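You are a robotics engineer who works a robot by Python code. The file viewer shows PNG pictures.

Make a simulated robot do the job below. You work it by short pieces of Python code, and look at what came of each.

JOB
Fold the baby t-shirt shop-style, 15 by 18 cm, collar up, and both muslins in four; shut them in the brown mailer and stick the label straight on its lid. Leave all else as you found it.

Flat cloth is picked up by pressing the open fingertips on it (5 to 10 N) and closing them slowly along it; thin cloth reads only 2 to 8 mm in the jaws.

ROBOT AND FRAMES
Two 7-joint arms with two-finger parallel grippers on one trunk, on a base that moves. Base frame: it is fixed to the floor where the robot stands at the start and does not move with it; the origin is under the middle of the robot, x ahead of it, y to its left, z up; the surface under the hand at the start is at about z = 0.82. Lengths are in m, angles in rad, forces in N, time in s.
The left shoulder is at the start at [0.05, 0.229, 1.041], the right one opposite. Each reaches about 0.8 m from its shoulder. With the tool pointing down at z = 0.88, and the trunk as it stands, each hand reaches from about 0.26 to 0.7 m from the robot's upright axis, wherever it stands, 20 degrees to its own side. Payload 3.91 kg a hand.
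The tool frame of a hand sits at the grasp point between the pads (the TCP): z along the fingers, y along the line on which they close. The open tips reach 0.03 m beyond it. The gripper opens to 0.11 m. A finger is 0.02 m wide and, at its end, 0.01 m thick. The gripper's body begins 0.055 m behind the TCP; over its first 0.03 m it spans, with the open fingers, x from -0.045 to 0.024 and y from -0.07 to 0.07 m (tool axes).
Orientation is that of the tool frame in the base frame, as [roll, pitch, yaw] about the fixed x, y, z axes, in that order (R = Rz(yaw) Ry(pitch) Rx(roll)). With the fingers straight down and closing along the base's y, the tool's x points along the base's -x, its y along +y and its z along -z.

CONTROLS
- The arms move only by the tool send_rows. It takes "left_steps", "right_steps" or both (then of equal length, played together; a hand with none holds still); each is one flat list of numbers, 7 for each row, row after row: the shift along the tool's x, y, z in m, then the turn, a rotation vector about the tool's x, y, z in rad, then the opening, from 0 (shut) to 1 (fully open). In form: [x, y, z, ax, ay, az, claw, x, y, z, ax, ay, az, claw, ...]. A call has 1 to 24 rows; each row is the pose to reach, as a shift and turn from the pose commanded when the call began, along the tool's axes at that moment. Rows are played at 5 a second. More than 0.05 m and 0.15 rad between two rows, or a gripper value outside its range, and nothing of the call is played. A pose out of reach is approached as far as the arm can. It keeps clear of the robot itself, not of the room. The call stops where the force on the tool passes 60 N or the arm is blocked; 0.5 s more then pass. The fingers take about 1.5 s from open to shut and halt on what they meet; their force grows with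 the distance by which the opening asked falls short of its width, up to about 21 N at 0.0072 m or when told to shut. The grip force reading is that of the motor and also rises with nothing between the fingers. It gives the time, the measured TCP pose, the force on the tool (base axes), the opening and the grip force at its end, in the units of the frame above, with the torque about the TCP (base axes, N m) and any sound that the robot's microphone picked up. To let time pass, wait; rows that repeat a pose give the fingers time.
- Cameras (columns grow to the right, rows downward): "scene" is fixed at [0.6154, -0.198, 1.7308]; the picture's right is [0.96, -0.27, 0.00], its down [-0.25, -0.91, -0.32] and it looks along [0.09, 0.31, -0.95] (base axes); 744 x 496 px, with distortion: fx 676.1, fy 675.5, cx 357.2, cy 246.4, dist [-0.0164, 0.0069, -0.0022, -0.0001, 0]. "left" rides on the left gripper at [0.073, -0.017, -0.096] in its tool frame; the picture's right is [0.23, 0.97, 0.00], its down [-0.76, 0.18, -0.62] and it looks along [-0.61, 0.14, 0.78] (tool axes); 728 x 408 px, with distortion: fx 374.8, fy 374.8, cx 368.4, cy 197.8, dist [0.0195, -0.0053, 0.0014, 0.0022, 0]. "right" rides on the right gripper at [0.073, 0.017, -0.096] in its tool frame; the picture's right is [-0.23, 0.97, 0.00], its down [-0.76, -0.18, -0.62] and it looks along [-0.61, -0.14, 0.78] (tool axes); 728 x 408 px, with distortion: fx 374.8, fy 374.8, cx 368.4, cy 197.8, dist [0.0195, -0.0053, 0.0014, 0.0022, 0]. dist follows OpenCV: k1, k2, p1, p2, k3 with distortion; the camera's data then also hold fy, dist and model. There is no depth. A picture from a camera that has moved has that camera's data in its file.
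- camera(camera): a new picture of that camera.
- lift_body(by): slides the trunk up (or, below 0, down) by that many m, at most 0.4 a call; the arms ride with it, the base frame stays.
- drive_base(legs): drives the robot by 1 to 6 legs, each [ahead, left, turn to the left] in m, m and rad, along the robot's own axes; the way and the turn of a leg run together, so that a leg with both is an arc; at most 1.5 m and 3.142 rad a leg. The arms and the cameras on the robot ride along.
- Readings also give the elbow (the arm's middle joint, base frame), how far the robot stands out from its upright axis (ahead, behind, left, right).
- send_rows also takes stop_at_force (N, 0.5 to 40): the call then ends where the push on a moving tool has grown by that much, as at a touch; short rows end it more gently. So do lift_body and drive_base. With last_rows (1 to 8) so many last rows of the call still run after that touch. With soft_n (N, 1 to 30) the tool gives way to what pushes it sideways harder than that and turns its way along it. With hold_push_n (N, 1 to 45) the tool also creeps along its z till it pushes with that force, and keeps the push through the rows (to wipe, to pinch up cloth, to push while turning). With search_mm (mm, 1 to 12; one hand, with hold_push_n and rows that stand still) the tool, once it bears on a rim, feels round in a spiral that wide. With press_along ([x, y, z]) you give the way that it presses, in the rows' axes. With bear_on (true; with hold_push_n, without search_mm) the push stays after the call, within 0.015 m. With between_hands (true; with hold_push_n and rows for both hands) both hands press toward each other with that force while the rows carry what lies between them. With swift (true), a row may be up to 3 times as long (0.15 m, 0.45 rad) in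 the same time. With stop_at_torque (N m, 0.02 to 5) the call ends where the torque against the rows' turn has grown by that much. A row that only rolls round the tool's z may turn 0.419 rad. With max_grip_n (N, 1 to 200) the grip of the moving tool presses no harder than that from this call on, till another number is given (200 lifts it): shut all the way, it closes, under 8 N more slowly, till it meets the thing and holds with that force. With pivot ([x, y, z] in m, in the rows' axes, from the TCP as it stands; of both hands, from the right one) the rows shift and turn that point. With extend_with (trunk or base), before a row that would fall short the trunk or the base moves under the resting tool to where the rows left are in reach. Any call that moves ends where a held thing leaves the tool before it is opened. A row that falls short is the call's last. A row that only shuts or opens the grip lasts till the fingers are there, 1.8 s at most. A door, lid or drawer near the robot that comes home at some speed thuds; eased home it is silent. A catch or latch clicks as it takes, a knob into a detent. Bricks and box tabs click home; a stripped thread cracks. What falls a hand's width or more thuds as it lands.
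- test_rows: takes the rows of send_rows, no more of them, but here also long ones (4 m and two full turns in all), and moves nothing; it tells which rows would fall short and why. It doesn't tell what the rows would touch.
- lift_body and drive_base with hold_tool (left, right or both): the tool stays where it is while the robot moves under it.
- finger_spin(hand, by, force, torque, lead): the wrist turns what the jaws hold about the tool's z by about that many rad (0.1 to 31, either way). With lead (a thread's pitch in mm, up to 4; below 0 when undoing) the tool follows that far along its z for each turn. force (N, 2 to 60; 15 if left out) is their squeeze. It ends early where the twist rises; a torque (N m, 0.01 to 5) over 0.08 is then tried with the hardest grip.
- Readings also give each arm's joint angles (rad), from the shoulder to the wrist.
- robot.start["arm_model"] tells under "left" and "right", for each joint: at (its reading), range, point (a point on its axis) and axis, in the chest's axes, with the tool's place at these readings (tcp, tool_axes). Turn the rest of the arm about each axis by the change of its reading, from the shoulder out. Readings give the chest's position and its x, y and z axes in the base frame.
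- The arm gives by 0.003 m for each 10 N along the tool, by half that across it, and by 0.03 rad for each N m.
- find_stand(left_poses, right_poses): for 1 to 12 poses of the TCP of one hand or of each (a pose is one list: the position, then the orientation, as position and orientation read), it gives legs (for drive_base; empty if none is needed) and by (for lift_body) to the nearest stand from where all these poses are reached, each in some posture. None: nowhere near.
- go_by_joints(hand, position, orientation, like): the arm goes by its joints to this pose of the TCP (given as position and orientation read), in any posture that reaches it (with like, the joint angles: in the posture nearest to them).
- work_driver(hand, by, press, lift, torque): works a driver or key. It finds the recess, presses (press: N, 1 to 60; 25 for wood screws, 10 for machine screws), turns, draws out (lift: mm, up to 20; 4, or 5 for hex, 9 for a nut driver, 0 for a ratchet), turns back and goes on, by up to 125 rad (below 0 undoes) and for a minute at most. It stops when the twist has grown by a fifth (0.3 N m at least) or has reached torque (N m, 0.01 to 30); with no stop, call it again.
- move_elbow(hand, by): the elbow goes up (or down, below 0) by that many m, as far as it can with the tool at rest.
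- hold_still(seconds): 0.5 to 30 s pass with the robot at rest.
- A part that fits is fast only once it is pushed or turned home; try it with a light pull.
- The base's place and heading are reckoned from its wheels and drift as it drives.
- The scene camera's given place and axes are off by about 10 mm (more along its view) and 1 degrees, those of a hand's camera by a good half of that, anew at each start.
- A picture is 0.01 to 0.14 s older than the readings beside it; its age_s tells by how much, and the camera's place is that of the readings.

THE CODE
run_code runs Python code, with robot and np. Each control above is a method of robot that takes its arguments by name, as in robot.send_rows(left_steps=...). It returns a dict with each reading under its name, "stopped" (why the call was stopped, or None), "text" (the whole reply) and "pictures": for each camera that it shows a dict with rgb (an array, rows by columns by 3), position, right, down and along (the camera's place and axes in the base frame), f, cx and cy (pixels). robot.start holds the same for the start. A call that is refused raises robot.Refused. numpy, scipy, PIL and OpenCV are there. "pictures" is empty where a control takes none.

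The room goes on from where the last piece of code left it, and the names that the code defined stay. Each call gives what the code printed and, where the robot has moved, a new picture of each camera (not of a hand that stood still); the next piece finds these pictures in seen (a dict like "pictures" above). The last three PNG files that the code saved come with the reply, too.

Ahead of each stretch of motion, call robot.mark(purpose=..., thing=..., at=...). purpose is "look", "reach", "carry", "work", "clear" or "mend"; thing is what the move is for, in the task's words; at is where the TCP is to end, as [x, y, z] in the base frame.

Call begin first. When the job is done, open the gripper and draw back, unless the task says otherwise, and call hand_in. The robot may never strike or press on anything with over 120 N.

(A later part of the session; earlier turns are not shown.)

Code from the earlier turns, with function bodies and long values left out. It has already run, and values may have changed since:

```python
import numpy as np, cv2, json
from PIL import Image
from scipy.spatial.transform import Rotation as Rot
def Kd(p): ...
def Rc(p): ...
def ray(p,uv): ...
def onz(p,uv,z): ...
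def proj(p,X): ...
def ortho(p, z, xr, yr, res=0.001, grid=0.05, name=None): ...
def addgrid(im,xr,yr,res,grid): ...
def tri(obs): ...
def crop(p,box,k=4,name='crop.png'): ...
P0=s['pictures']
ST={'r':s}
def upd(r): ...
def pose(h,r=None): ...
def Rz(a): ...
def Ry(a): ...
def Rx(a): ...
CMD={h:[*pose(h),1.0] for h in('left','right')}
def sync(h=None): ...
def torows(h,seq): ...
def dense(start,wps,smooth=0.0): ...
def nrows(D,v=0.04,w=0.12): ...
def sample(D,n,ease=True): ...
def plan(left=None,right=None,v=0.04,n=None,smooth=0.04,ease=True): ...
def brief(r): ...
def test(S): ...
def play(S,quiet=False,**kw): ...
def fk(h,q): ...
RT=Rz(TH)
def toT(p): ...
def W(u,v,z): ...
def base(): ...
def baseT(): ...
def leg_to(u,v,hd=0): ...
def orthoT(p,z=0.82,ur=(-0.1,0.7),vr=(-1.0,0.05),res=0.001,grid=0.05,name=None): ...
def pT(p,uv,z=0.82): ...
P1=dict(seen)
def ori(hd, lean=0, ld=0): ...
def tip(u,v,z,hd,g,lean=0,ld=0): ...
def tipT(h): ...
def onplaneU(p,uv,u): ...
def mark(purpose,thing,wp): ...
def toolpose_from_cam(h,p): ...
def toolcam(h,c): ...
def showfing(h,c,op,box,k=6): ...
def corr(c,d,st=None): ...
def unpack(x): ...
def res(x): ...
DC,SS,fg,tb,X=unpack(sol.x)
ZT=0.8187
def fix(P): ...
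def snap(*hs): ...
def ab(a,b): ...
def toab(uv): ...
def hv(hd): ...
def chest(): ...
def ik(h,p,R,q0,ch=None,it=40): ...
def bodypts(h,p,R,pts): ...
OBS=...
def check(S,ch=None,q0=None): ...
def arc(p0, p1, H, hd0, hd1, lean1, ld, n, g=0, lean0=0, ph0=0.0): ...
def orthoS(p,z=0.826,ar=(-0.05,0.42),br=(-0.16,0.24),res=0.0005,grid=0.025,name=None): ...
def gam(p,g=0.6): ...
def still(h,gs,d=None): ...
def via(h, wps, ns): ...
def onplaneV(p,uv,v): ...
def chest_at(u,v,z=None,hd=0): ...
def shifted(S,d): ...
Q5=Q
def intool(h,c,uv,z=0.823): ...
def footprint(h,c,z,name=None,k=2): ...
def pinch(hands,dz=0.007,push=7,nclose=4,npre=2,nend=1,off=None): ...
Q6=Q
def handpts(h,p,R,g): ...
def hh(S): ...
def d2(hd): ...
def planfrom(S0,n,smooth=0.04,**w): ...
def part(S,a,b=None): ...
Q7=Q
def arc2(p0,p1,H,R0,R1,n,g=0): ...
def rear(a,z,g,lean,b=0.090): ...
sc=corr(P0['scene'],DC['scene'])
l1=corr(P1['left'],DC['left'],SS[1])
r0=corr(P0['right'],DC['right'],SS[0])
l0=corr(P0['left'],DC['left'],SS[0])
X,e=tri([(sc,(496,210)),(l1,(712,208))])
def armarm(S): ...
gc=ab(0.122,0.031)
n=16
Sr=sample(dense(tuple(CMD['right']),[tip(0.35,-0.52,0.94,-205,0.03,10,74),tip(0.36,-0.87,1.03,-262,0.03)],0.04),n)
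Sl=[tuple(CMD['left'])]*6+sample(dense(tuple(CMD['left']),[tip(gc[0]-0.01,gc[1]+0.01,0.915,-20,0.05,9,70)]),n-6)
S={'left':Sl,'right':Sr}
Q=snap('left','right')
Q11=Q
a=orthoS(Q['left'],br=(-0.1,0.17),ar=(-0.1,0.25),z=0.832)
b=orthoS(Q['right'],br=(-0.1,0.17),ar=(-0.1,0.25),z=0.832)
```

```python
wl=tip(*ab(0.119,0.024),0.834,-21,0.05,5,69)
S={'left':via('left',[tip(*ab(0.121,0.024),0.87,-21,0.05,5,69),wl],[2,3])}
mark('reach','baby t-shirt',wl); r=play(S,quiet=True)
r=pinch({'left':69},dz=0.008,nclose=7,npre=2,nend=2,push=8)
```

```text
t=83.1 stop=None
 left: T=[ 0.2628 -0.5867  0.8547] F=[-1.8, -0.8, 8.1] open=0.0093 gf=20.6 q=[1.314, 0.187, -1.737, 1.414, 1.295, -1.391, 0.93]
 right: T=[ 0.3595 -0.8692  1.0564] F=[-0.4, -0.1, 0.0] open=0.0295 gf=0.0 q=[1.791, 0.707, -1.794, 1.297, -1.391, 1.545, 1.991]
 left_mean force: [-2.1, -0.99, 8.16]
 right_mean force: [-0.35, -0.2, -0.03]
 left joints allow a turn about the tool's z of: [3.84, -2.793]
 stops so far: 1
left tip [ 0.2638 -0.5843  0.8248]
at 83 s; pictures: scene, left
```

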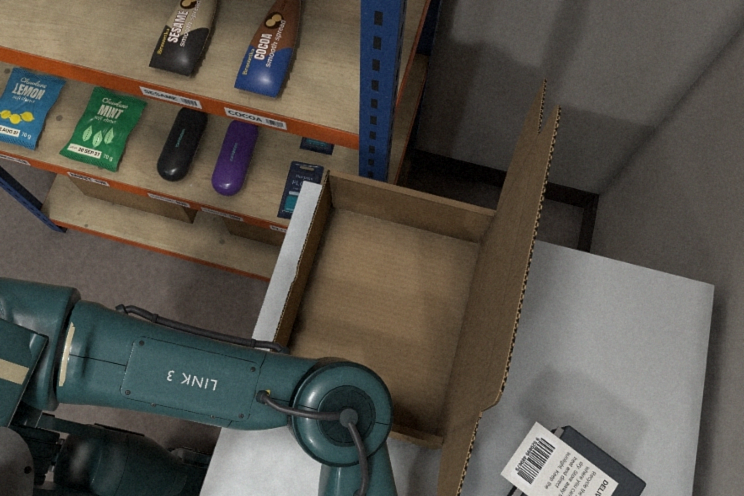

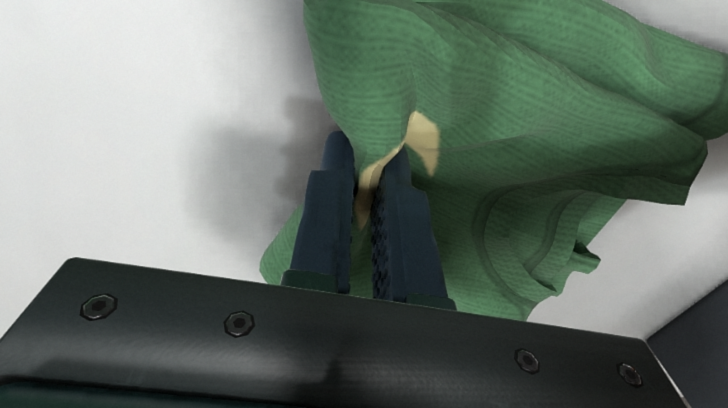

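```python
OBS['shelf']=np.array([W(u,0.022,z) for u in np.arange(-0.8,0.1,0.02) for z in np.arange(0.5,1.6,0.02)])
WALL=[(u,v,z) for u in np.arange(0.05,0.28,0.01) for v in(-0.317,-0.307,-0.027,-0.017) for z in(0.926,0.9)]+[(0.052,v,z) for v in np.arange(-0.32,-0.02,0.01) for z in(0.926,0.9)]
OBS['wall']=np.array([W(*x) for x in WALL])
wps=[tip(0.255,-0.515,0.92,-18,0,3,69),tip(0.20,-0.49,1.04,-10,0),tip(0.16,-0.40,1.10,0,0),tip(0.16,-0.20,1.10,0,0),tip(0.16,-0.11,1.04,0,0)]
S=plan(left=wps,n=24,smooth=0.05); check(S); test(S)
for e in S['left'][::3]: print(toT(e[0]+0.03*e[1][:,2]))
```

```text
left ikerr 0.0001 {'lid': (0.029, 3), 'wall': (0.137, 0), 'printer': (0.139, 2), 'shelf': (0.017, 23)} lowest body z 0.897 q [ 1.62  1.61 -1.43  1.85  1.62 -1.75  0.26] elbow [-0.1303 -0.0541  1.2053]
every row is in reach
[ 0.2635 -0.5814  0.8288]
[ 0.2577 -0.5382  0.8886]
[ 0.2312 -0.5042  0.9719]
[ 0.1929 -0.471   1.0493]
[ 0.1639 -0.3946  1.0942]
[ 0.16 -0.3   1.1 ]
[ 0.16   -0.2049  1.0938]
[ 0.16   -0.1275  1.0517]
at 83 s; pictures: scene
```

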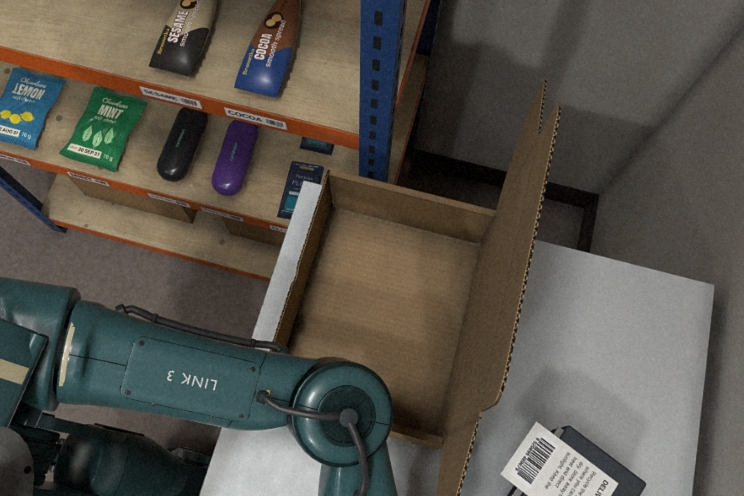

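```python
mark('carry','baby t-shirt',S['left'][-1]); r=play(part(S,0,17)); Srest=part(S,17); print(tipT('left'),toT(r['left_elbow']))
```

```text
t=87.1 stop=None
 left: T=[ 0.1629 -0.2667  1.1282] F=[-0.3, -0.3, -0.8] open=0.0087 gf=21.3 q=[1.712, 1.309, -1.312, 2.082, 1.813, -1.899, 0.826]
 right: T=[ 0.36   -0.8693  1.0561] F=[-0.6, 0.0, 0.1] open=0.0295 gf=0.1 q=[1.794, 0.707, -1.792, 1.297, -1.388, 1.55, 1.991]
 left joints allow a turn about the tool's z of: [3.84, -2.094]
 stops so far: 1
[ 0.1626 -0.2667  1.0982] [-0.0414 -0.0707  1.218 ]
at 87 s; pictures: scene, left
```

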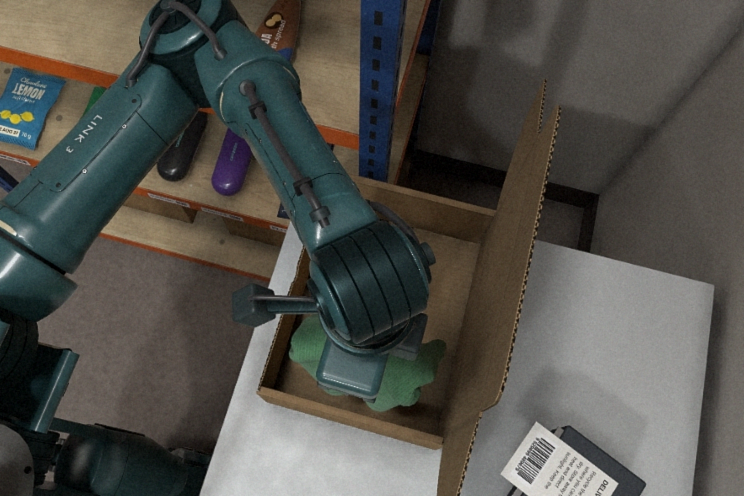

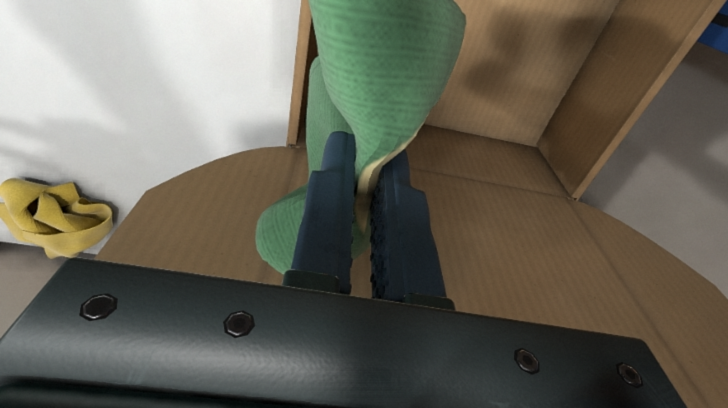

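```python
wps=[tip(0.163,-0.17,1.085,0,0),tip(0.163,-0.07,1.02,0,0),tip(0.163,-0.085,0.965,0,0),tip(0.163,-0.195,0.878,0,0),tip(0.163,-0.232,0.856,0,0)]
S=plan(left=wps,n=24,smooth=0.025); check(S)
mark('carry','baby t-shirt',wps[-1]); r=play(S,stop_at_force=None) if False else play(S); print(tipT('left'),toT(r['left_elbow']))
```

```text
left ikerr 0.0 {'lid': (0.057, 22), 'wall': (0.014, 23), 'printer': (0.165, 23), 'shelf': (0.016, 13)} lowest body z 0.928 q [ 1.31  1.38 -1.71  2.04  1.34 -1.24  0.7 ] elbow [-0.0652 -0.0641  1.1767]
t=93.1 stop=None
 left: T=[ 0.1644 -0.2296  0.8843] F=[-0.2, -0.2, -0.6] open=0.0087 gf=21.0 q=[1.304, 1.377, -1.712, 2.023, 1.333, -1.241, 0.695]
 right: T=[ 0.36   -0.8693  1.0561] F=[-0.5, -0.2, 0.1] open=0.0295 gf=0.0 q=[1.791, 0.707, -1.794, 1.297, -1.389, 1.546, 1.991]
 left joints allow a turn about the tool's z of: [3.665, -2.269]
 stops so far: 1
[ 0.1643 -0.2294  0.8543] [-0.0626 -0.0647  1.178 ]
at 93 s; pictures: scene, left
```

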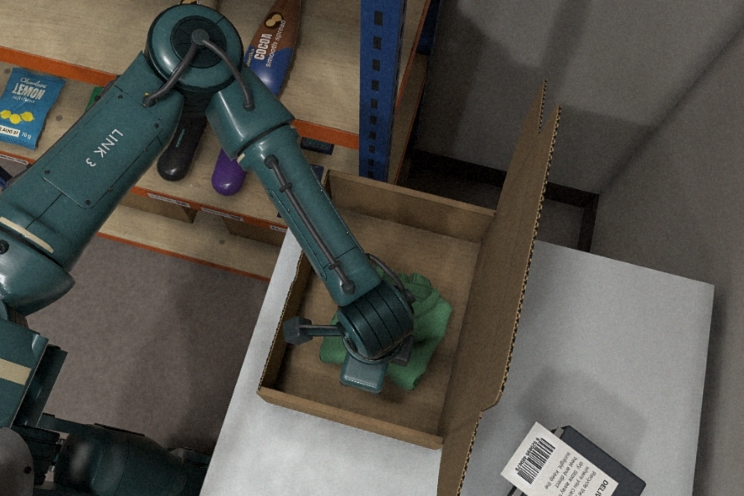

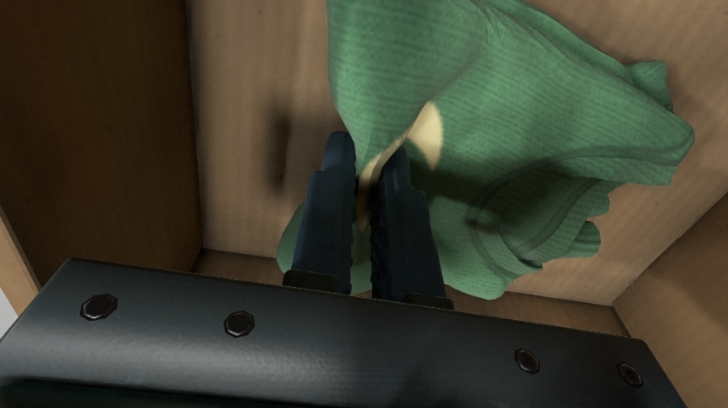

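```python
wps=[tip(0.164,-0.252,0.858,0,0.055),tip(0.164,-0.268,0.875,0,0.06),tip(0.164,-0.285,0.95,0,0.06),tip(0.16,-0.36,1.03,0,0.06)]
S={'left':via('left',wps,[4,2,3,4])}; check(S)
mark('clear','baby t-shirt',wps[-1]); r=play(S)
Q=snap('scene','left'); crop(Q['scene'],(250,190,490,450),4,'a.png')
```

```text
left ikerr 0.0 {'lid': (0.056, 4), 'wall': (0.006, 3), 'printer': (0.164, 3), 'shelf': (0.027, 0)} lowest body z 0.929 q [ 1.64  1.11 -1.47  2.23  1.7  -1.68  1.14] elbow [ 0.0173 -0.0978  1.2144]
t=96.3 stop=None
 left: T=[ 0.1621 -0.3576  1.0582] F=[-0.2, -0.1, -0.4] open=0.0608 gf=0.1 q=[1.655, 1.105, -1.491, 2.217, 1.696, -1.679, 1.122]
 right: T=[ 0.36   -0.8691  1.0561] F=[-0.4, -0.4, -0.2] open=0.0295 gf=0.2 q=[1.792, 0.707, -1.794, 1.297, -1.389, 1.546, 1.991]
 left joints allow a turn about the tool's z of: [4.014, -1.745]
 stops so far: 1
at 96 s; pictures: scene, left, a.png
```

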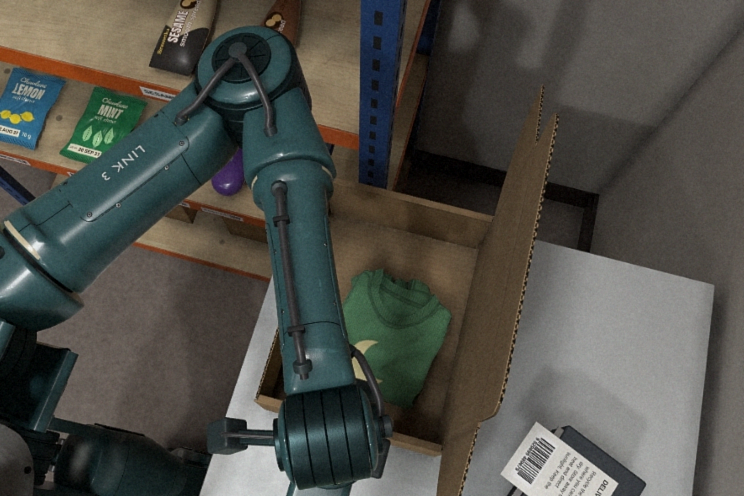

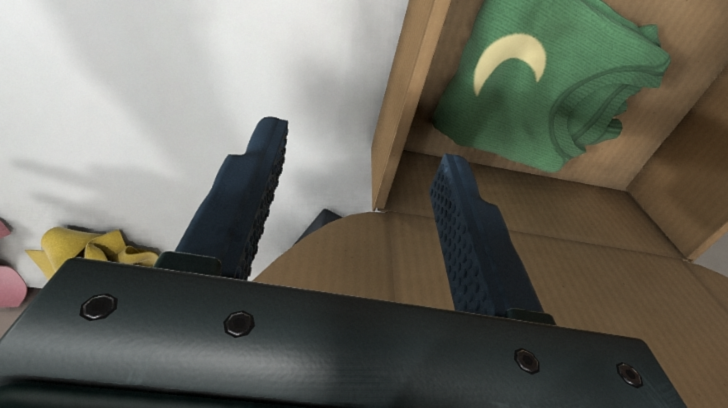

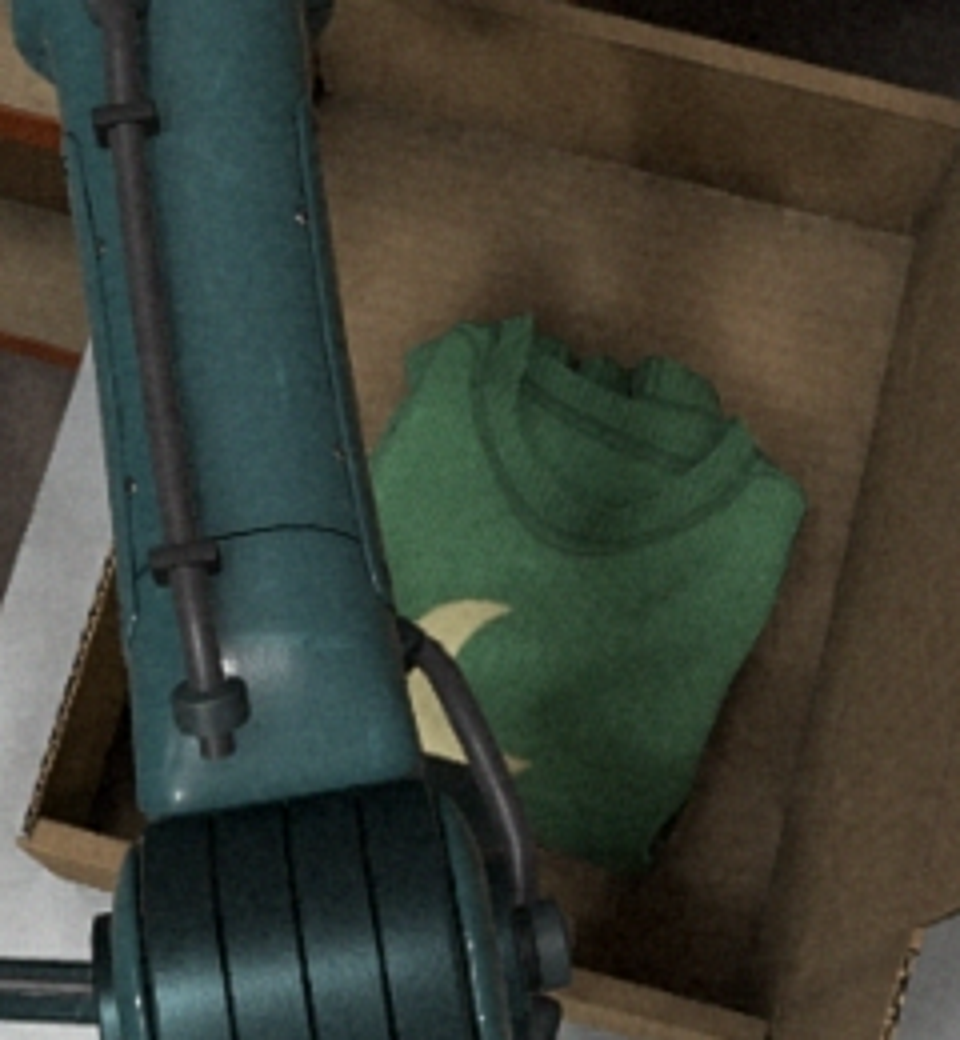

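```python
def up(a,box,k): 
    im=Image.fromarray(a).crop(box); return np.array(im.resize((int(im.width*k),int(im.height*k)),Image.BICUBIC))
def tile(ims,cols,name):
    H=max(i.shape[0] for i in ims); Wd=max(i.shape[1] for i in ims); rows=int(np.ceil(len(ims)/cols)); o=np.zeros((H*rows,Wd*cols,3),np.uint8)
    for k,i in enumerate(ims): o[k//cols*H:k//cols*H+i.shape[0],k%cols*Wd:k%cols*Wd+i.shape[1]]=i
    Image.fromarray(o).save(name)
Q12=Q
tile([up(gam(Q5['left'],0.7),(528,100,728,330),3.5),up(gam(Q6['left'],0.7),(480,70,680,300),3.5),up(gam(Q7['left'],0.7),(460,150,620,300),4.4),up(gam(Q11['right'],0.7),(150,160,310,320),4.4)],2,'a.png')
Image.fromarray(up(gam(Q11['right'],0.8),(0,0,310,220),4.5)).save('b.png')
orthoT(Q11['right'],z=0.83,ur=(0.35,0.7),vr=(-0.98,-0.5),res=0.0005,name='c.png');
```

```text
at 96 s; pictures: a.png, b.png, c.png
```

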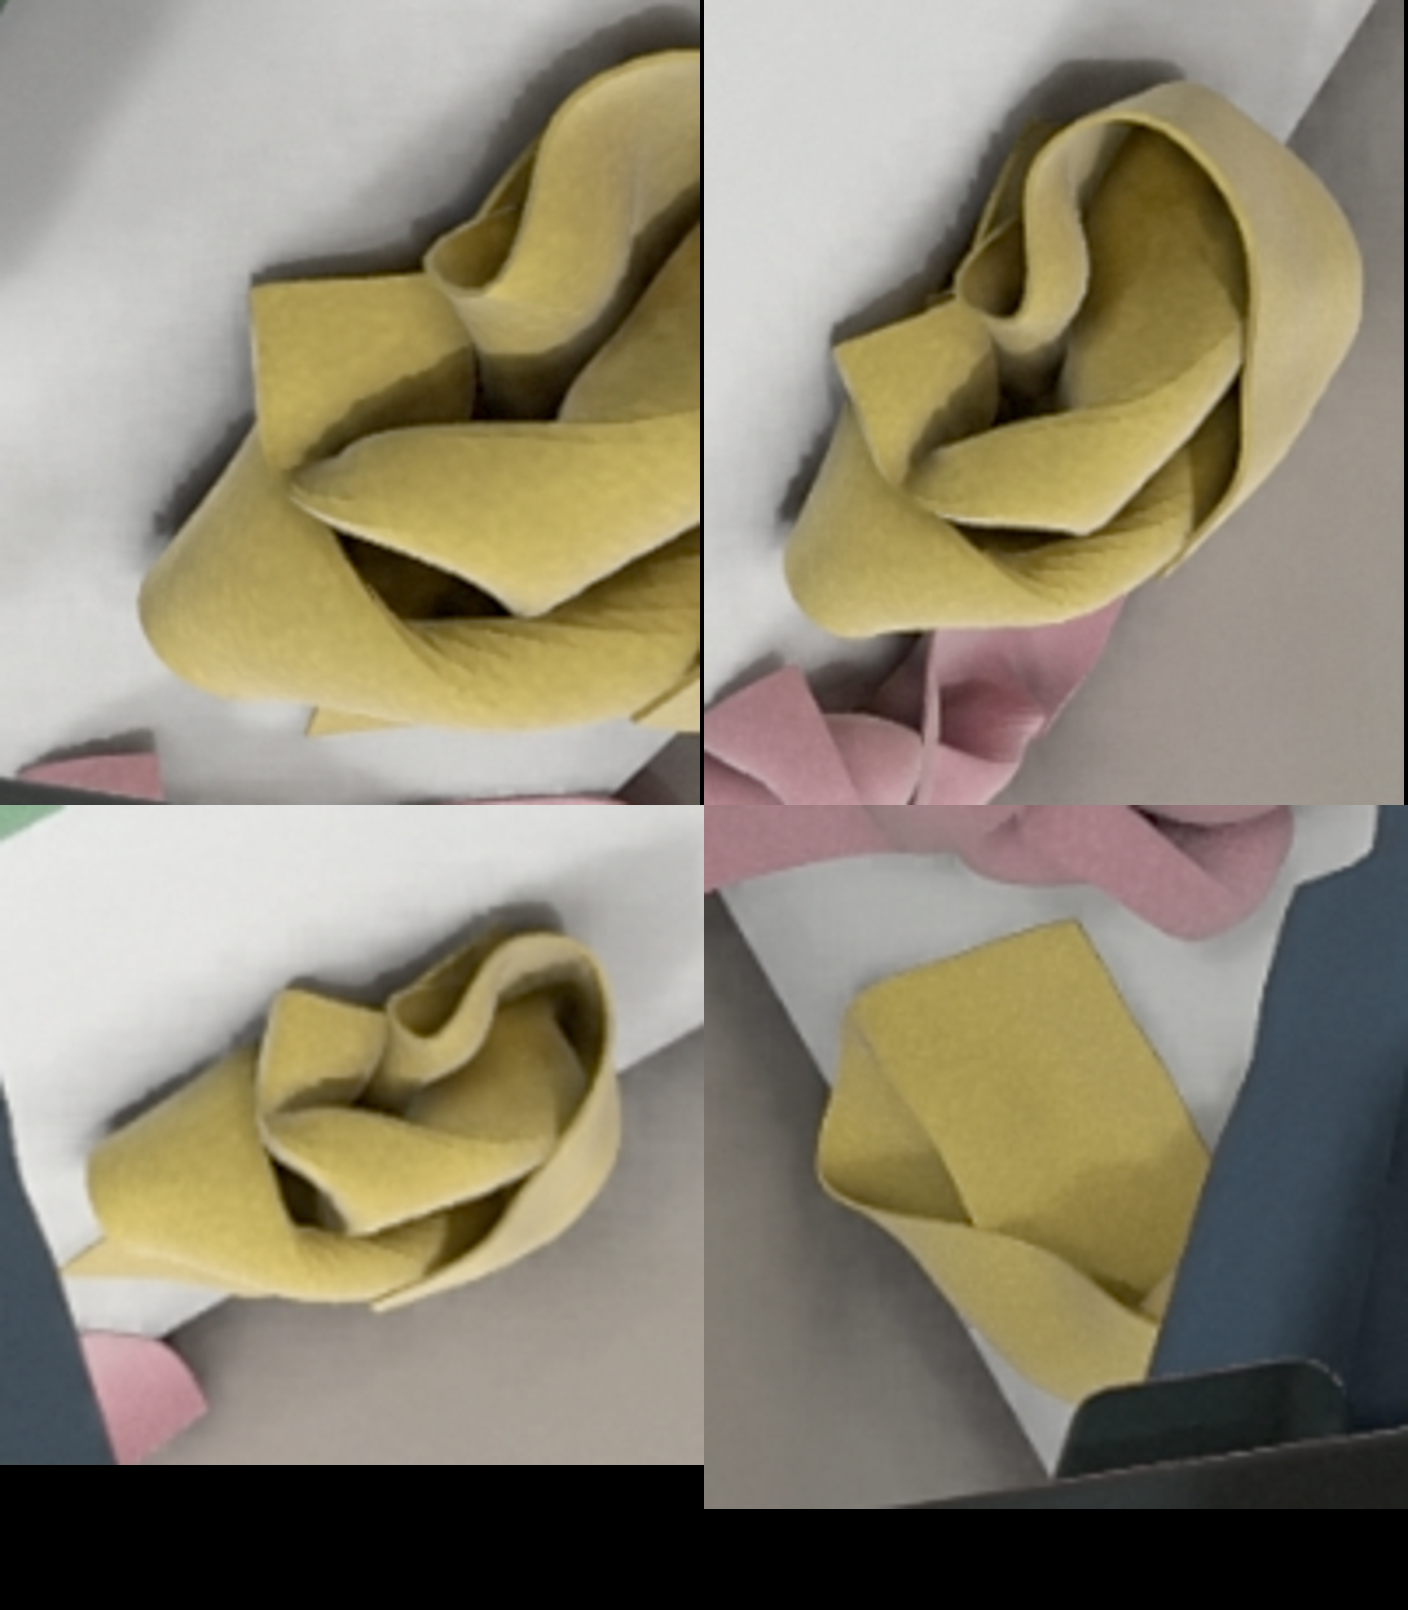

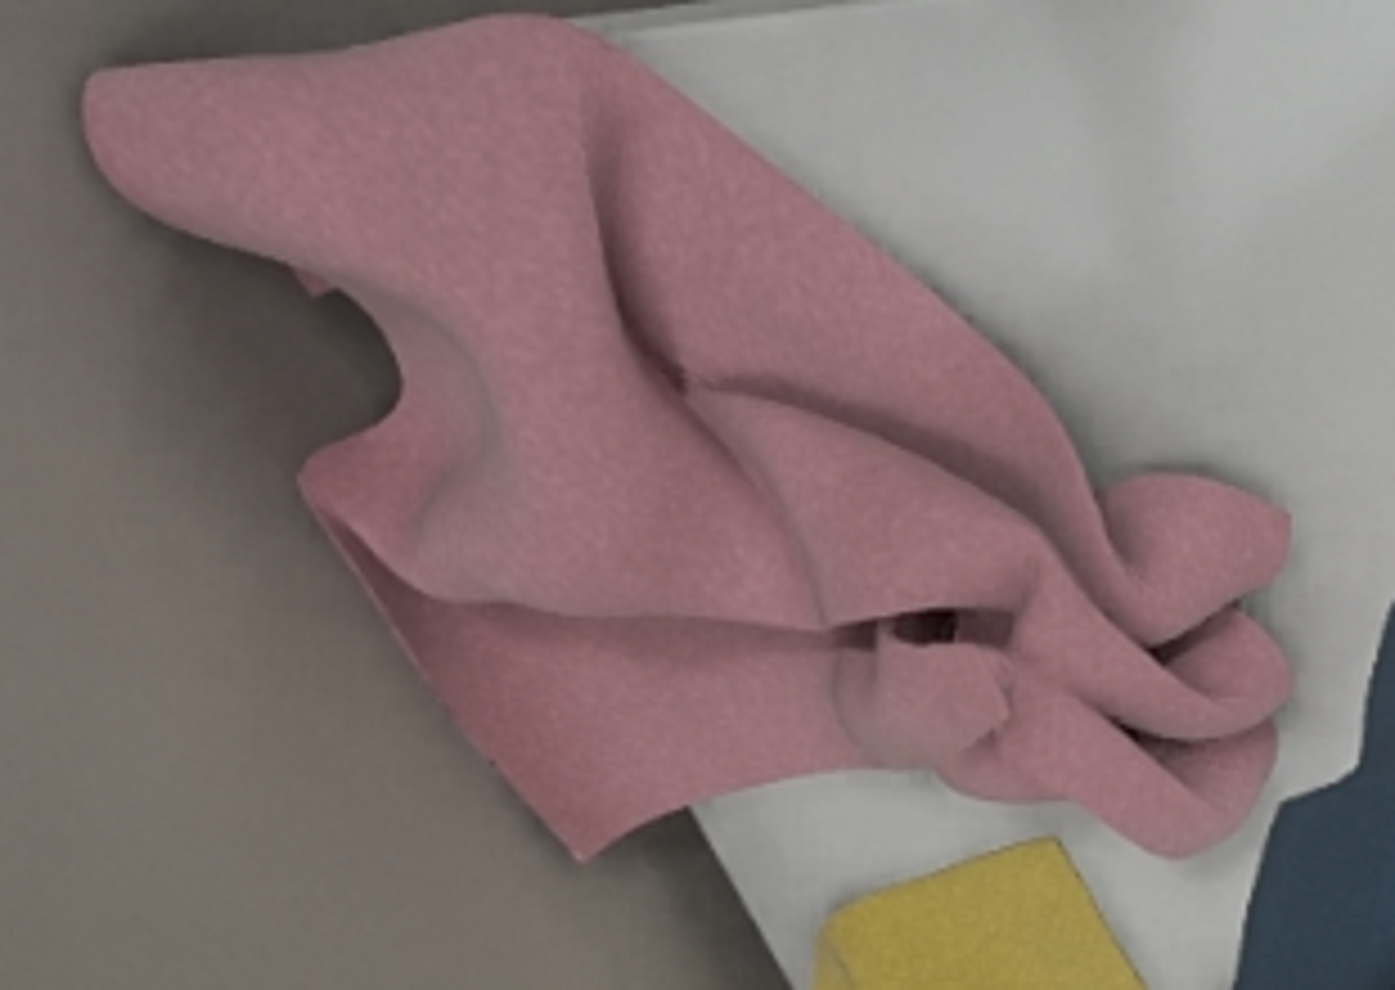

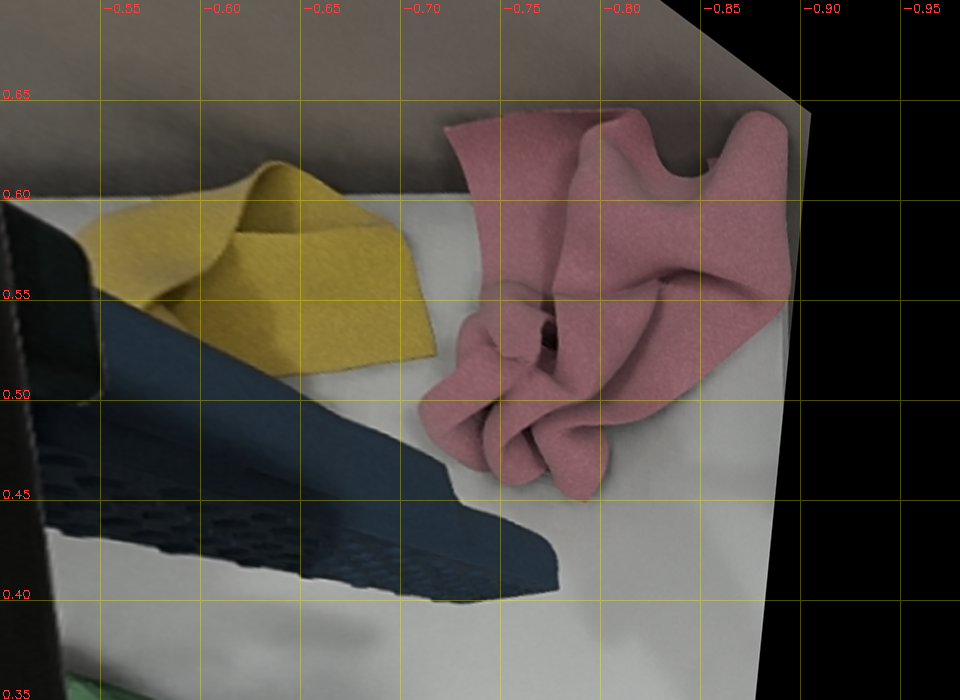

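```python
def T3(*obs):
    X,e=tri(list(obs)); print(toT(X),[x.tolist() for x in e]); return toT(X)
f=lambda x,y,x0,y0,k:(x0+x/k-0.5,y0+y/k-0.5)
c1=T3((Q5['left'],f(252,290,528,100,3.5)),(Q6['left'],f(833-704,350,480,70,3.5)),(Q7['left'],f(286,990-805,460,150,4.4)))
e1=T3((Q5['left'],f(425,273,528,100,3.5)),(Q6['left'],f(955-704,303,480,70,3.5)),(Q7['left'],f(385,1014-805,460,150,4.4)))
e2=T3((Q5['left'],f(275,468,528,100,3.5)),(Q6['left'],f(897-704,480,480,70,3.5)),(Q7['left'],f(262,1110-805,460,150,4.4)))
c3=T3((Q5['left'],f(527,615,528,100,3.5)),(Q6['left'],f(1090-704,533,480,70,3.5)),(Q7['left'],f(355,1232-805,460,150,4.4)))
c4=T3((Q5['left'],f(633,719,528,100,3.5)),(Q6['left'],f(1166-704,575,480,70,3.5)),(Q7['left'],f(375,1308-805,460,150,4.4)))
pk=T3((Q5['left'],f(158,752,528,100,3.5)),(Q6['left'],f(797-704,666,480,70,3.5)))
print(baseT(),tipT('left'),tipT('right'))
```

```text
[ 0.4587 -0.5974  0.821 ] [[-0.8, -0.2], [0.9, -0.3], [-0.3, 0.1]]
[ 0.4762 -0.5864  0.8302] [[-0.1, -0.5], [0.9, 0.3], [-0.4, -0.2]]
[ 0.4611 -0.6164  0.8422] [[0.5, -0.8], [-0.3, 0.4], [-0.1, 0.2]]
[ 0.4867 -0.6203  0.8678] [[0.5, -0.4], [-0.5, 0.2], [0.1, 0.2]]
[ 0.5005 -0.6296  0.8792] [[2.1, 1.0], [-0.1, 0.9], [-0.3, -1.1]]
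[ 0.487  -0.7176  0.8261] [[-0.6, 0.3], [0.3, -0.4]]
[-0.1923 -0.593  -0.5419] [ 0.1619 -0.3574  1.0282] [ 0.3599 -0.8693  1.0261]
at 96 s; pictures: none, as the robot has not moved
```

```python
for k in('lid','wall'): OBS[k]=OBS[k]+RT@np.array([0,-0.01,0])
S=plan(right=[tip(0.46,-0.635,0.965,-165,0.04,32,15)],left=[tip(0.17,-0.49,1.03,-25,0.05)],n=15); armarm(S); check(S); test(S)
mark('reach','yellow muslin',S['right'][-1]); r=play(S)
Q=snap('scene','left','right'); Q13=Q; orthoT(Q['scene'],z=0.84,ur=(0.0,0.33),vr=(-0.35,0.0),res=0.0004,grid=0.025,name='a.png');
```

```text
arm-arm min 0.153 at 14
left ikerr 0.0001 {'lid': (0.059, 5), 'wall': (0.176, 0), 'printer': (0.266, 12), 'shelf': (0.061, 0)} lowest body z 1.102 q [ 1.65  0.65 -1.49  2.1   1.69 -1.65  1.03] elbow [ 0.1182 -0.195   1.224 ]
right ikerr 0.0001 {'lid': (0.201, 14), 'wall': (0.297, 14), 'printer': (0.225, 14), 'shelf': (0.674, 14)} lowest body z 1.017 q [ 1.64  0.27 -1.85  1.24 -1.84  0.93  0.86] elbow [ 0.1576 -0.8894  1.2162]
every row is in reach
t=99.7 stop=None
 left: T=[ 0.1712 -0.488   1.0576] F=[-0.2, -0.2, -0.5] open=0.0518 gf=0.1 q=[1.648, 0.653, -1.497, 2.091, 1.688, -1.649, 1.018]
 right: T=[ 0.4444 -0.6379  0.9859] F=[-1.4, -0.3, -0.2] open=0.0384 gf=0.1 q=[1.628, 0.264, -1.854, 1.232, -1.848, 0.932, 0.857]
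 left joints allow a turn about the tool's z of: [4.014, -1.92]
 right joints allow a turn about the tool's z of: [2.269, -3.84]
 stops so far: 1
at 100 s; pictures: scene, right, left, a.png
```

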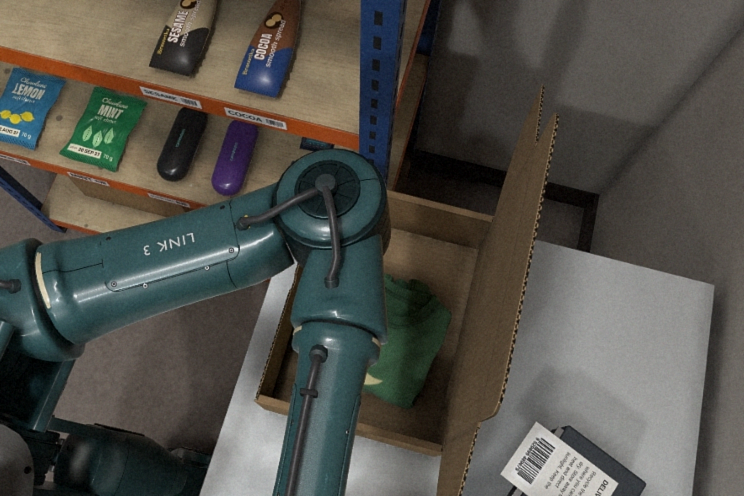

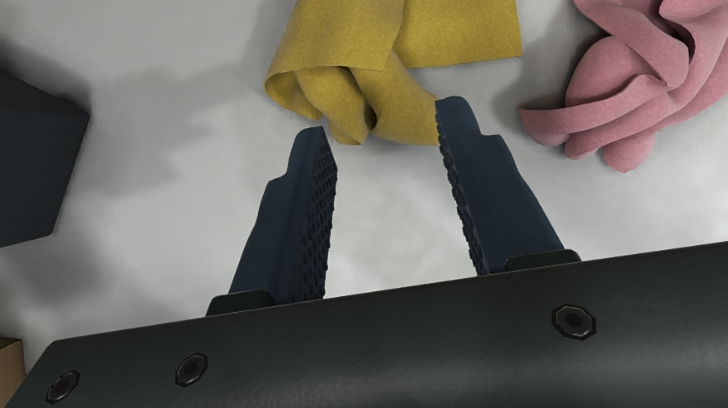

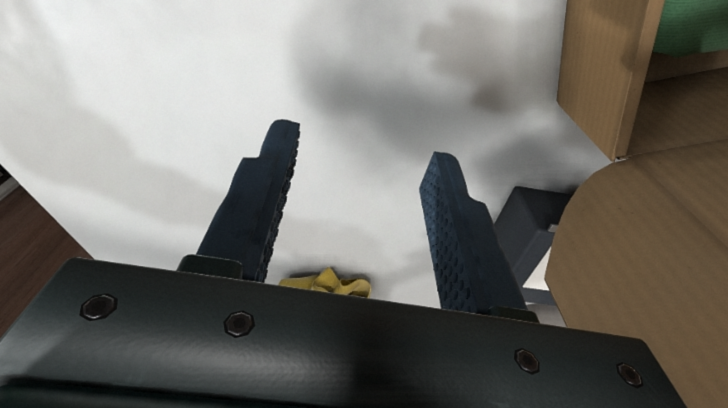

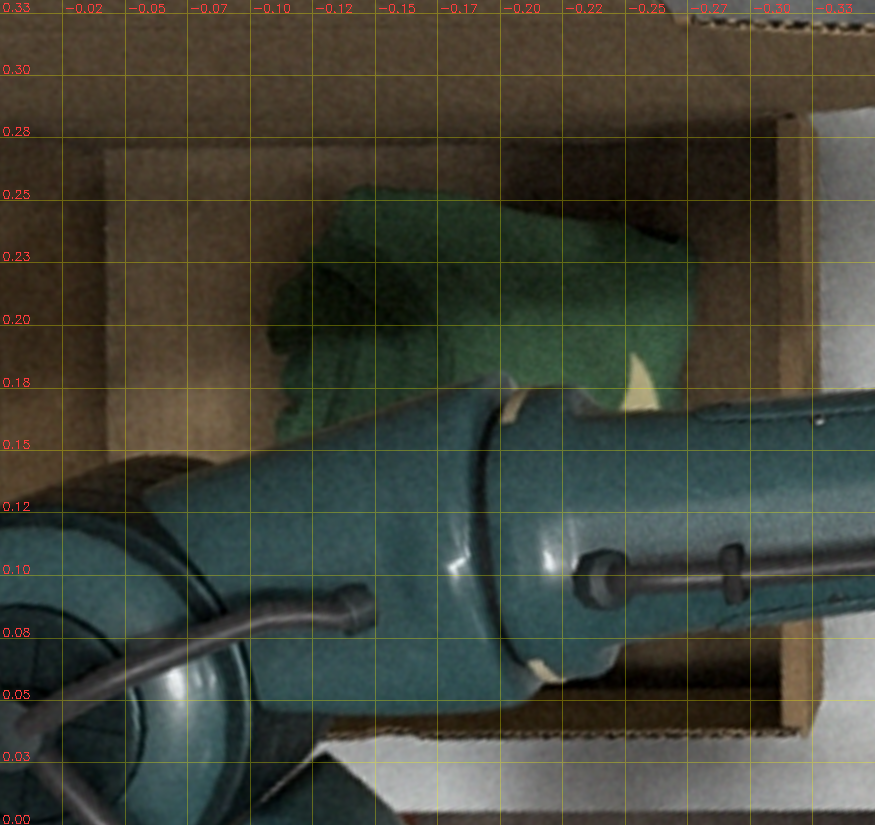

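```python
Image.fromarray(up(gam(Q['right'],0.7),(240,0,560,170),4.5)).save('a.png')
c4=T3((Q5['left'],f(633,719,528,100,3.5)),(Q6['left'],f(1166-704,575,480,70,3.5)),(Q7['left'],f(375,1308-805,460,150,4.4)),(Q13['right'],(384,70)))
c2=T3((Q13['right'],(522,55)),(Q11['right'],f(1077-704,920-805,150,160,4.4)),(Q5['left'],f(305,735,528,100,3.5)))
for z in(0.87,0.88,0.89): print(z,pT(Q13['right'],[(384,70),(403,20),(405,0),(330,67),(275,73)],z)[:,:2].tolist())
print(pT(Q13['right'],[(519,110)],0.826))
```

```text
[ 0.4977 -0.6271  0.8805] [[1.4, 0.0], [0.7, 1.5], [1.1, -1.4], [2.4, 1.1]]
[ 0.5226 -0.7137  0.8229] [[2.4, -0.5], [2.8, -0.9], [4.6, 0.2]]
0.87 [[0.5003, -0.6246], [0.5282, -0.6336], [0.539, -0.6339], [0.5008, -0.5921], [0.4961, -0.5578]]
0.88 [[0.4983, -0.6256], [0.5251, -0.6343], [0.5354, -0.6345], [0.4989, -0.5945], [0.4943, -0.5618]]
0.89 [[0.4964, -0.6267], [0.5219, -0.6349], [0.5317, -0.6352], [0.4969, -0.5969], [0.4925, -0.5657]]
[ 0.4858 -0.7137  0.826 ]
at 100 s; pictures: a.png
```

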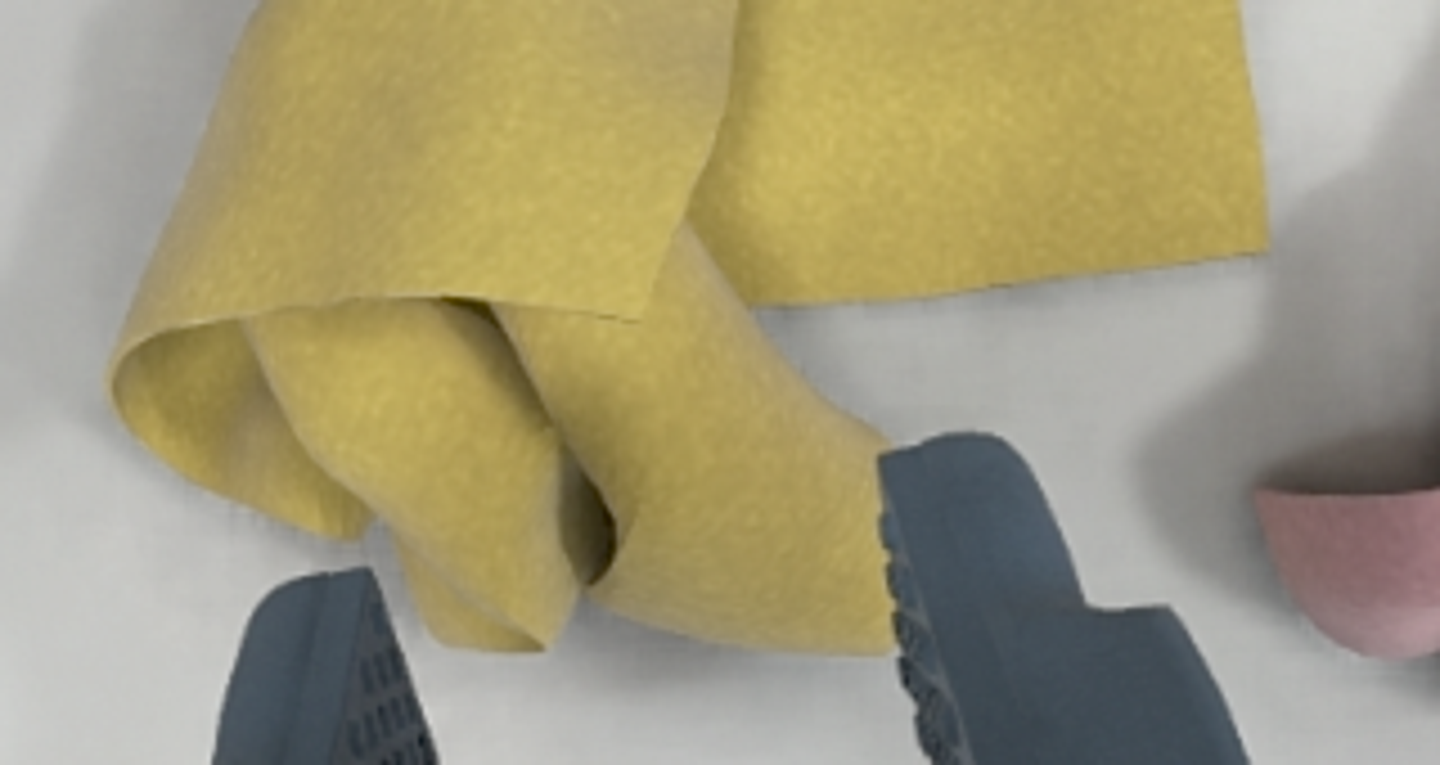

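```python
def dirv(hd,pitch): 
    a=np.radians(hd); p=np.radians(pitch); return np.array([np.cos(a)*np.cos(p),np.sin(a)*np.cos(p),-np.sin(p)])
def oriv(zt,xt):
    z=np.array(zt,float); z/=np.linalg.norm(z); x=np.array(xt,float); x=x-z*(x@z); x/=np.linalg.norm(x)
    return RT@np.c_[x,np.cross(z,x),z]
def tipR(p,R,g): return (W(*p)-0.03*R[:,2],R,g/0.11)
def lowtip(p,R,g):
    # p: the inner tip edge of the lower finger
    y=R[:,1] if R[2,1]>0 else -R[:,1]; return (W(*p)+y*g/2-0.03*R[:,2],R,g/0.11)
Rg=oriv(dirv(35,27),dirv(125,0)); cY=np.array([0.498,-0.626,0.880])
pre=cY-0.025*dirv(35,0)+[0,0,-0.003]
wps=[lowtip(pre+[-0.025,-0.015,0.035],Rg,0.032),lowtip(pre,Rg,0.032)]
S=plan(right=wps,n=16,smooth=0.02); armarm(S); check(S); test(S)
print([round(float(toT(e[0]+0.03*e[1][:,2])[2]),3) for e in S['right']])
```

```text
arm-arm min 0.14 at 4
right ikerr 0.0011 {'lid': (0.201, 1), 'wall': (0.293, 2), 'printer': (0.222, 2), 'shelf': (0.674, 0)} lowest body z 0.869 q [ 1.23  0.45 -1.72  1.24 -2.86  0.23 -0.39] elbow [ 0.1233 -0.9432  1.1038]
every row is in reach
[0.964, 0.962, 0.959, 0.956, 0.953, 0.951, 0.948, 0.945, 0.942, 0.939, 0.936, 0.933, 0.93, 0.923, 0.901, 0.891]
at 100 s; pictures: scene
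```

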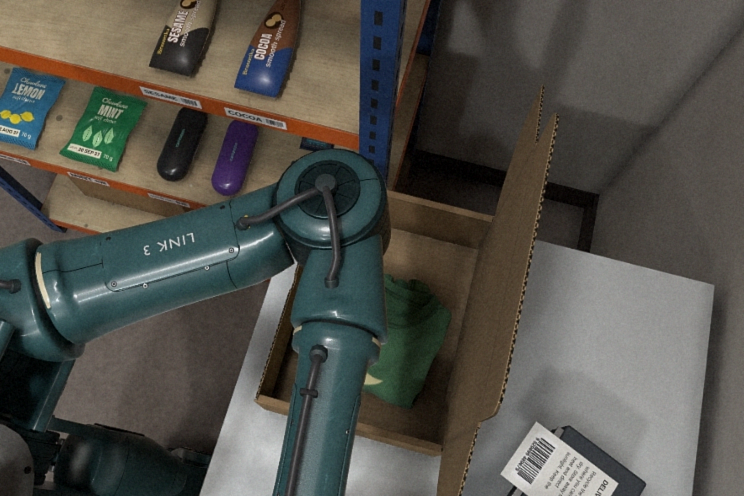

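```python
def maxstep(S):
    for h,q in S.items():
        a=[tuple(CMD[h])]+list(q)
        print(h,'maxstep',round(max(np.linalg.norm(x[0]-y[0]) for x,y in zip(a,a[1:])),3),round(max(np.linalg.norm(Rot.from_matrix(x[1].T@y[1]).as_rotvec()) for x,y in zip(a,a[1:])),3))
Rg=oriv(dirv(25,33),dirv(115,0))
pre=cY-0.022*dirv(30,0)+[0,0,-0.002]
wps=[lowtip(pre+[-0.012,-0.008,0.022],Rg,0.032),lowtip(pre,Rg,0.032)]
S=plan(right=wps,n=17,smooth=0.015); check(S); maxstep(S); t=test(S)
if 'every row' in t['text']:
    mark('reach','yellow muslin',wps[-1]); r=play(S)
```

```text
right ikerr 0.0007 {'lid': (0.189, 12), 'wall': (0.271, 16), 'printer': (0.196, 16), 'shelf': (0.663, 16)} lowest body z 0.88 q [ 1.49  0.32 -2.11  1.27 -2.86  0.42  0.1 ] elbow [ 0.152  -0.905   1.1688]
right maxstep 0.018 0.123
every row is in reach
t=103.6 stop=None
 left: T=[ 0.1714 -0.4878  1.0578] F=[-0.1, -0.2, -0.5] open=0.0518 gf=0.1 q=[1.648, 0.654, -1.496, 2.091, 1.688, -1.649, 1.018]
 right: T=[ 0.464  -0.6441  0.9031] F=[-2.2, -0.3, -0.3] open=0.0322 gf=0.0 q=[1.422, 0.342, -2.002, 1.26, -2.829, 0.438, -0.042]
 right joints allow a turn about the tool's z of: [4.712, -3.142]
 stops so far: 1
at 104 s; pictures: scene, right
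```

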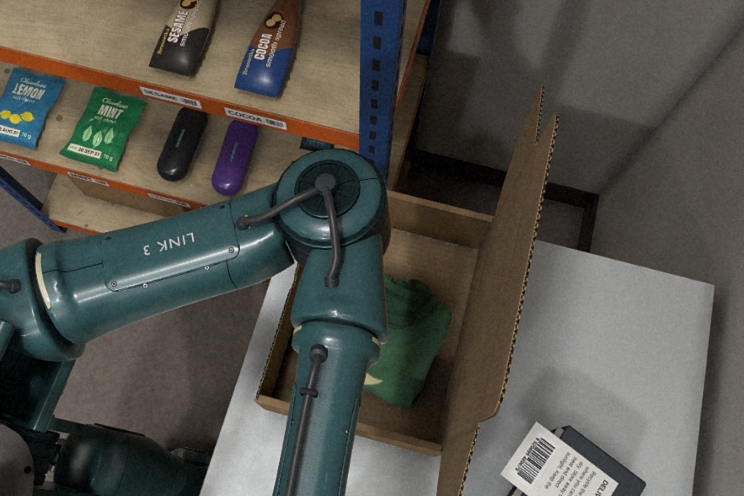

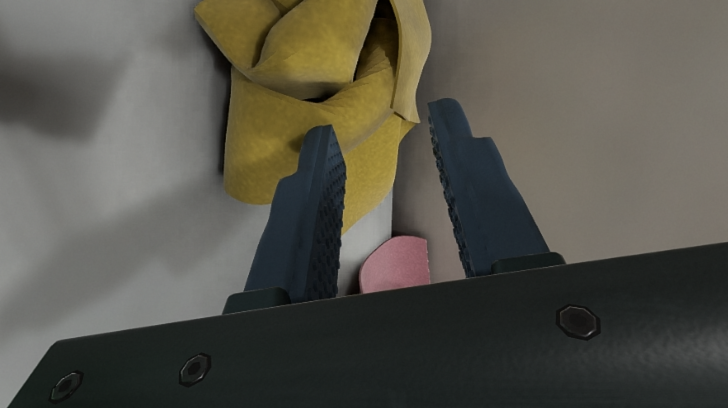

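```python
Q14=fix(seen); Image.fromarray(up(gam(Q14['right'],0.7),(280,0,480,200),6)).save('a.png')
c=T3((Q13['right'],(382,70.5)),(Q14['right'],(392,110)))
print(proj(Q14['right'],W(*cY)))
p,R=pose('right'); print('corner in tool',(W(*c)-p)@R, 'tool y up?',R[2,1])
```

```text
[ 0.4973 -0.625   0.8835] [[0.2, 0.1], [0.1, -0.3]]
[[385.4664 111.5785]]
corner in tool [0.0033 0.0043 0.0428] tool y up? 0.8396251065095377
at 104 s; pictures: a.png
```

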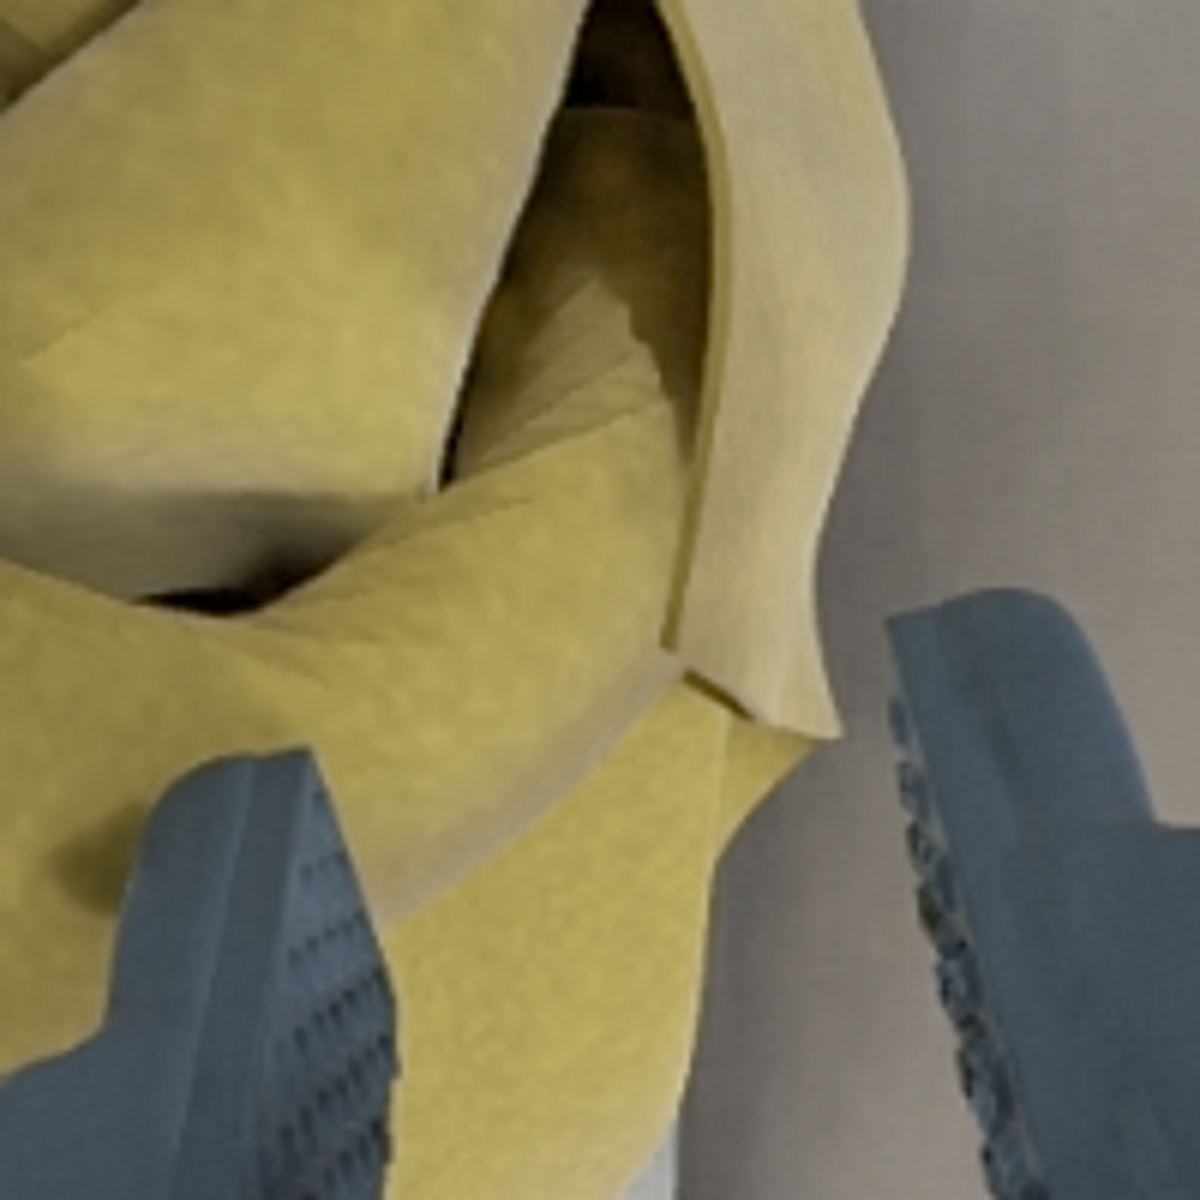

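```python
cY=c.copy(); sd=0.003*dirv(120,0)
w1=lowtip(cY+sd+0.004*dirv(28,0)+[0,0,-0.0045],Rg,0.028); w2=lowtip(cY+sd+0.012*dirv(28,0)+[0,0,-0.002],Rg,0.024); w3=lowtip(cY+sd+0.022*dirv(28,0)+[0,0,0.002],Rg,0.020)
w4=lowtip(cY+sd+0.023*dirv(28,0)+[0,0,0.003],Rg,0.0)
S={'right':via('right',[w1,w2,w3,w4,w4],[3,2,2,3,1])}
mark('reach','yellow muslin',w4); r=play(S)
Image.fromarray(up(gam(snap('right')['right'],0.7),(280,0,480,200),5)).save('a.png')
```

```text
t=105.9 stop=None
 left: T=[ 0.1713 -0.4878  1.0575] F=[-0.1, -0.2, -0.5] open=0.0518 gf=0.0 q=[1.648, 0.654, -1.497, 2.093, 1.688, -1.649, 1.018]
 right: T=[ 0.4933 -0.6218  0.8985] F=[-2.0, -0.7, -0.3] open=0.0 gf=16.2 q=[1.415, 0.202, -2.039, 1.038, -2.709, 0.347, -0.103]
 right joints allow a turn about the tool's z of: [4.712, -3.316]
 stops so far: 1
at 106 s; pictures: scene, right, a.png
```

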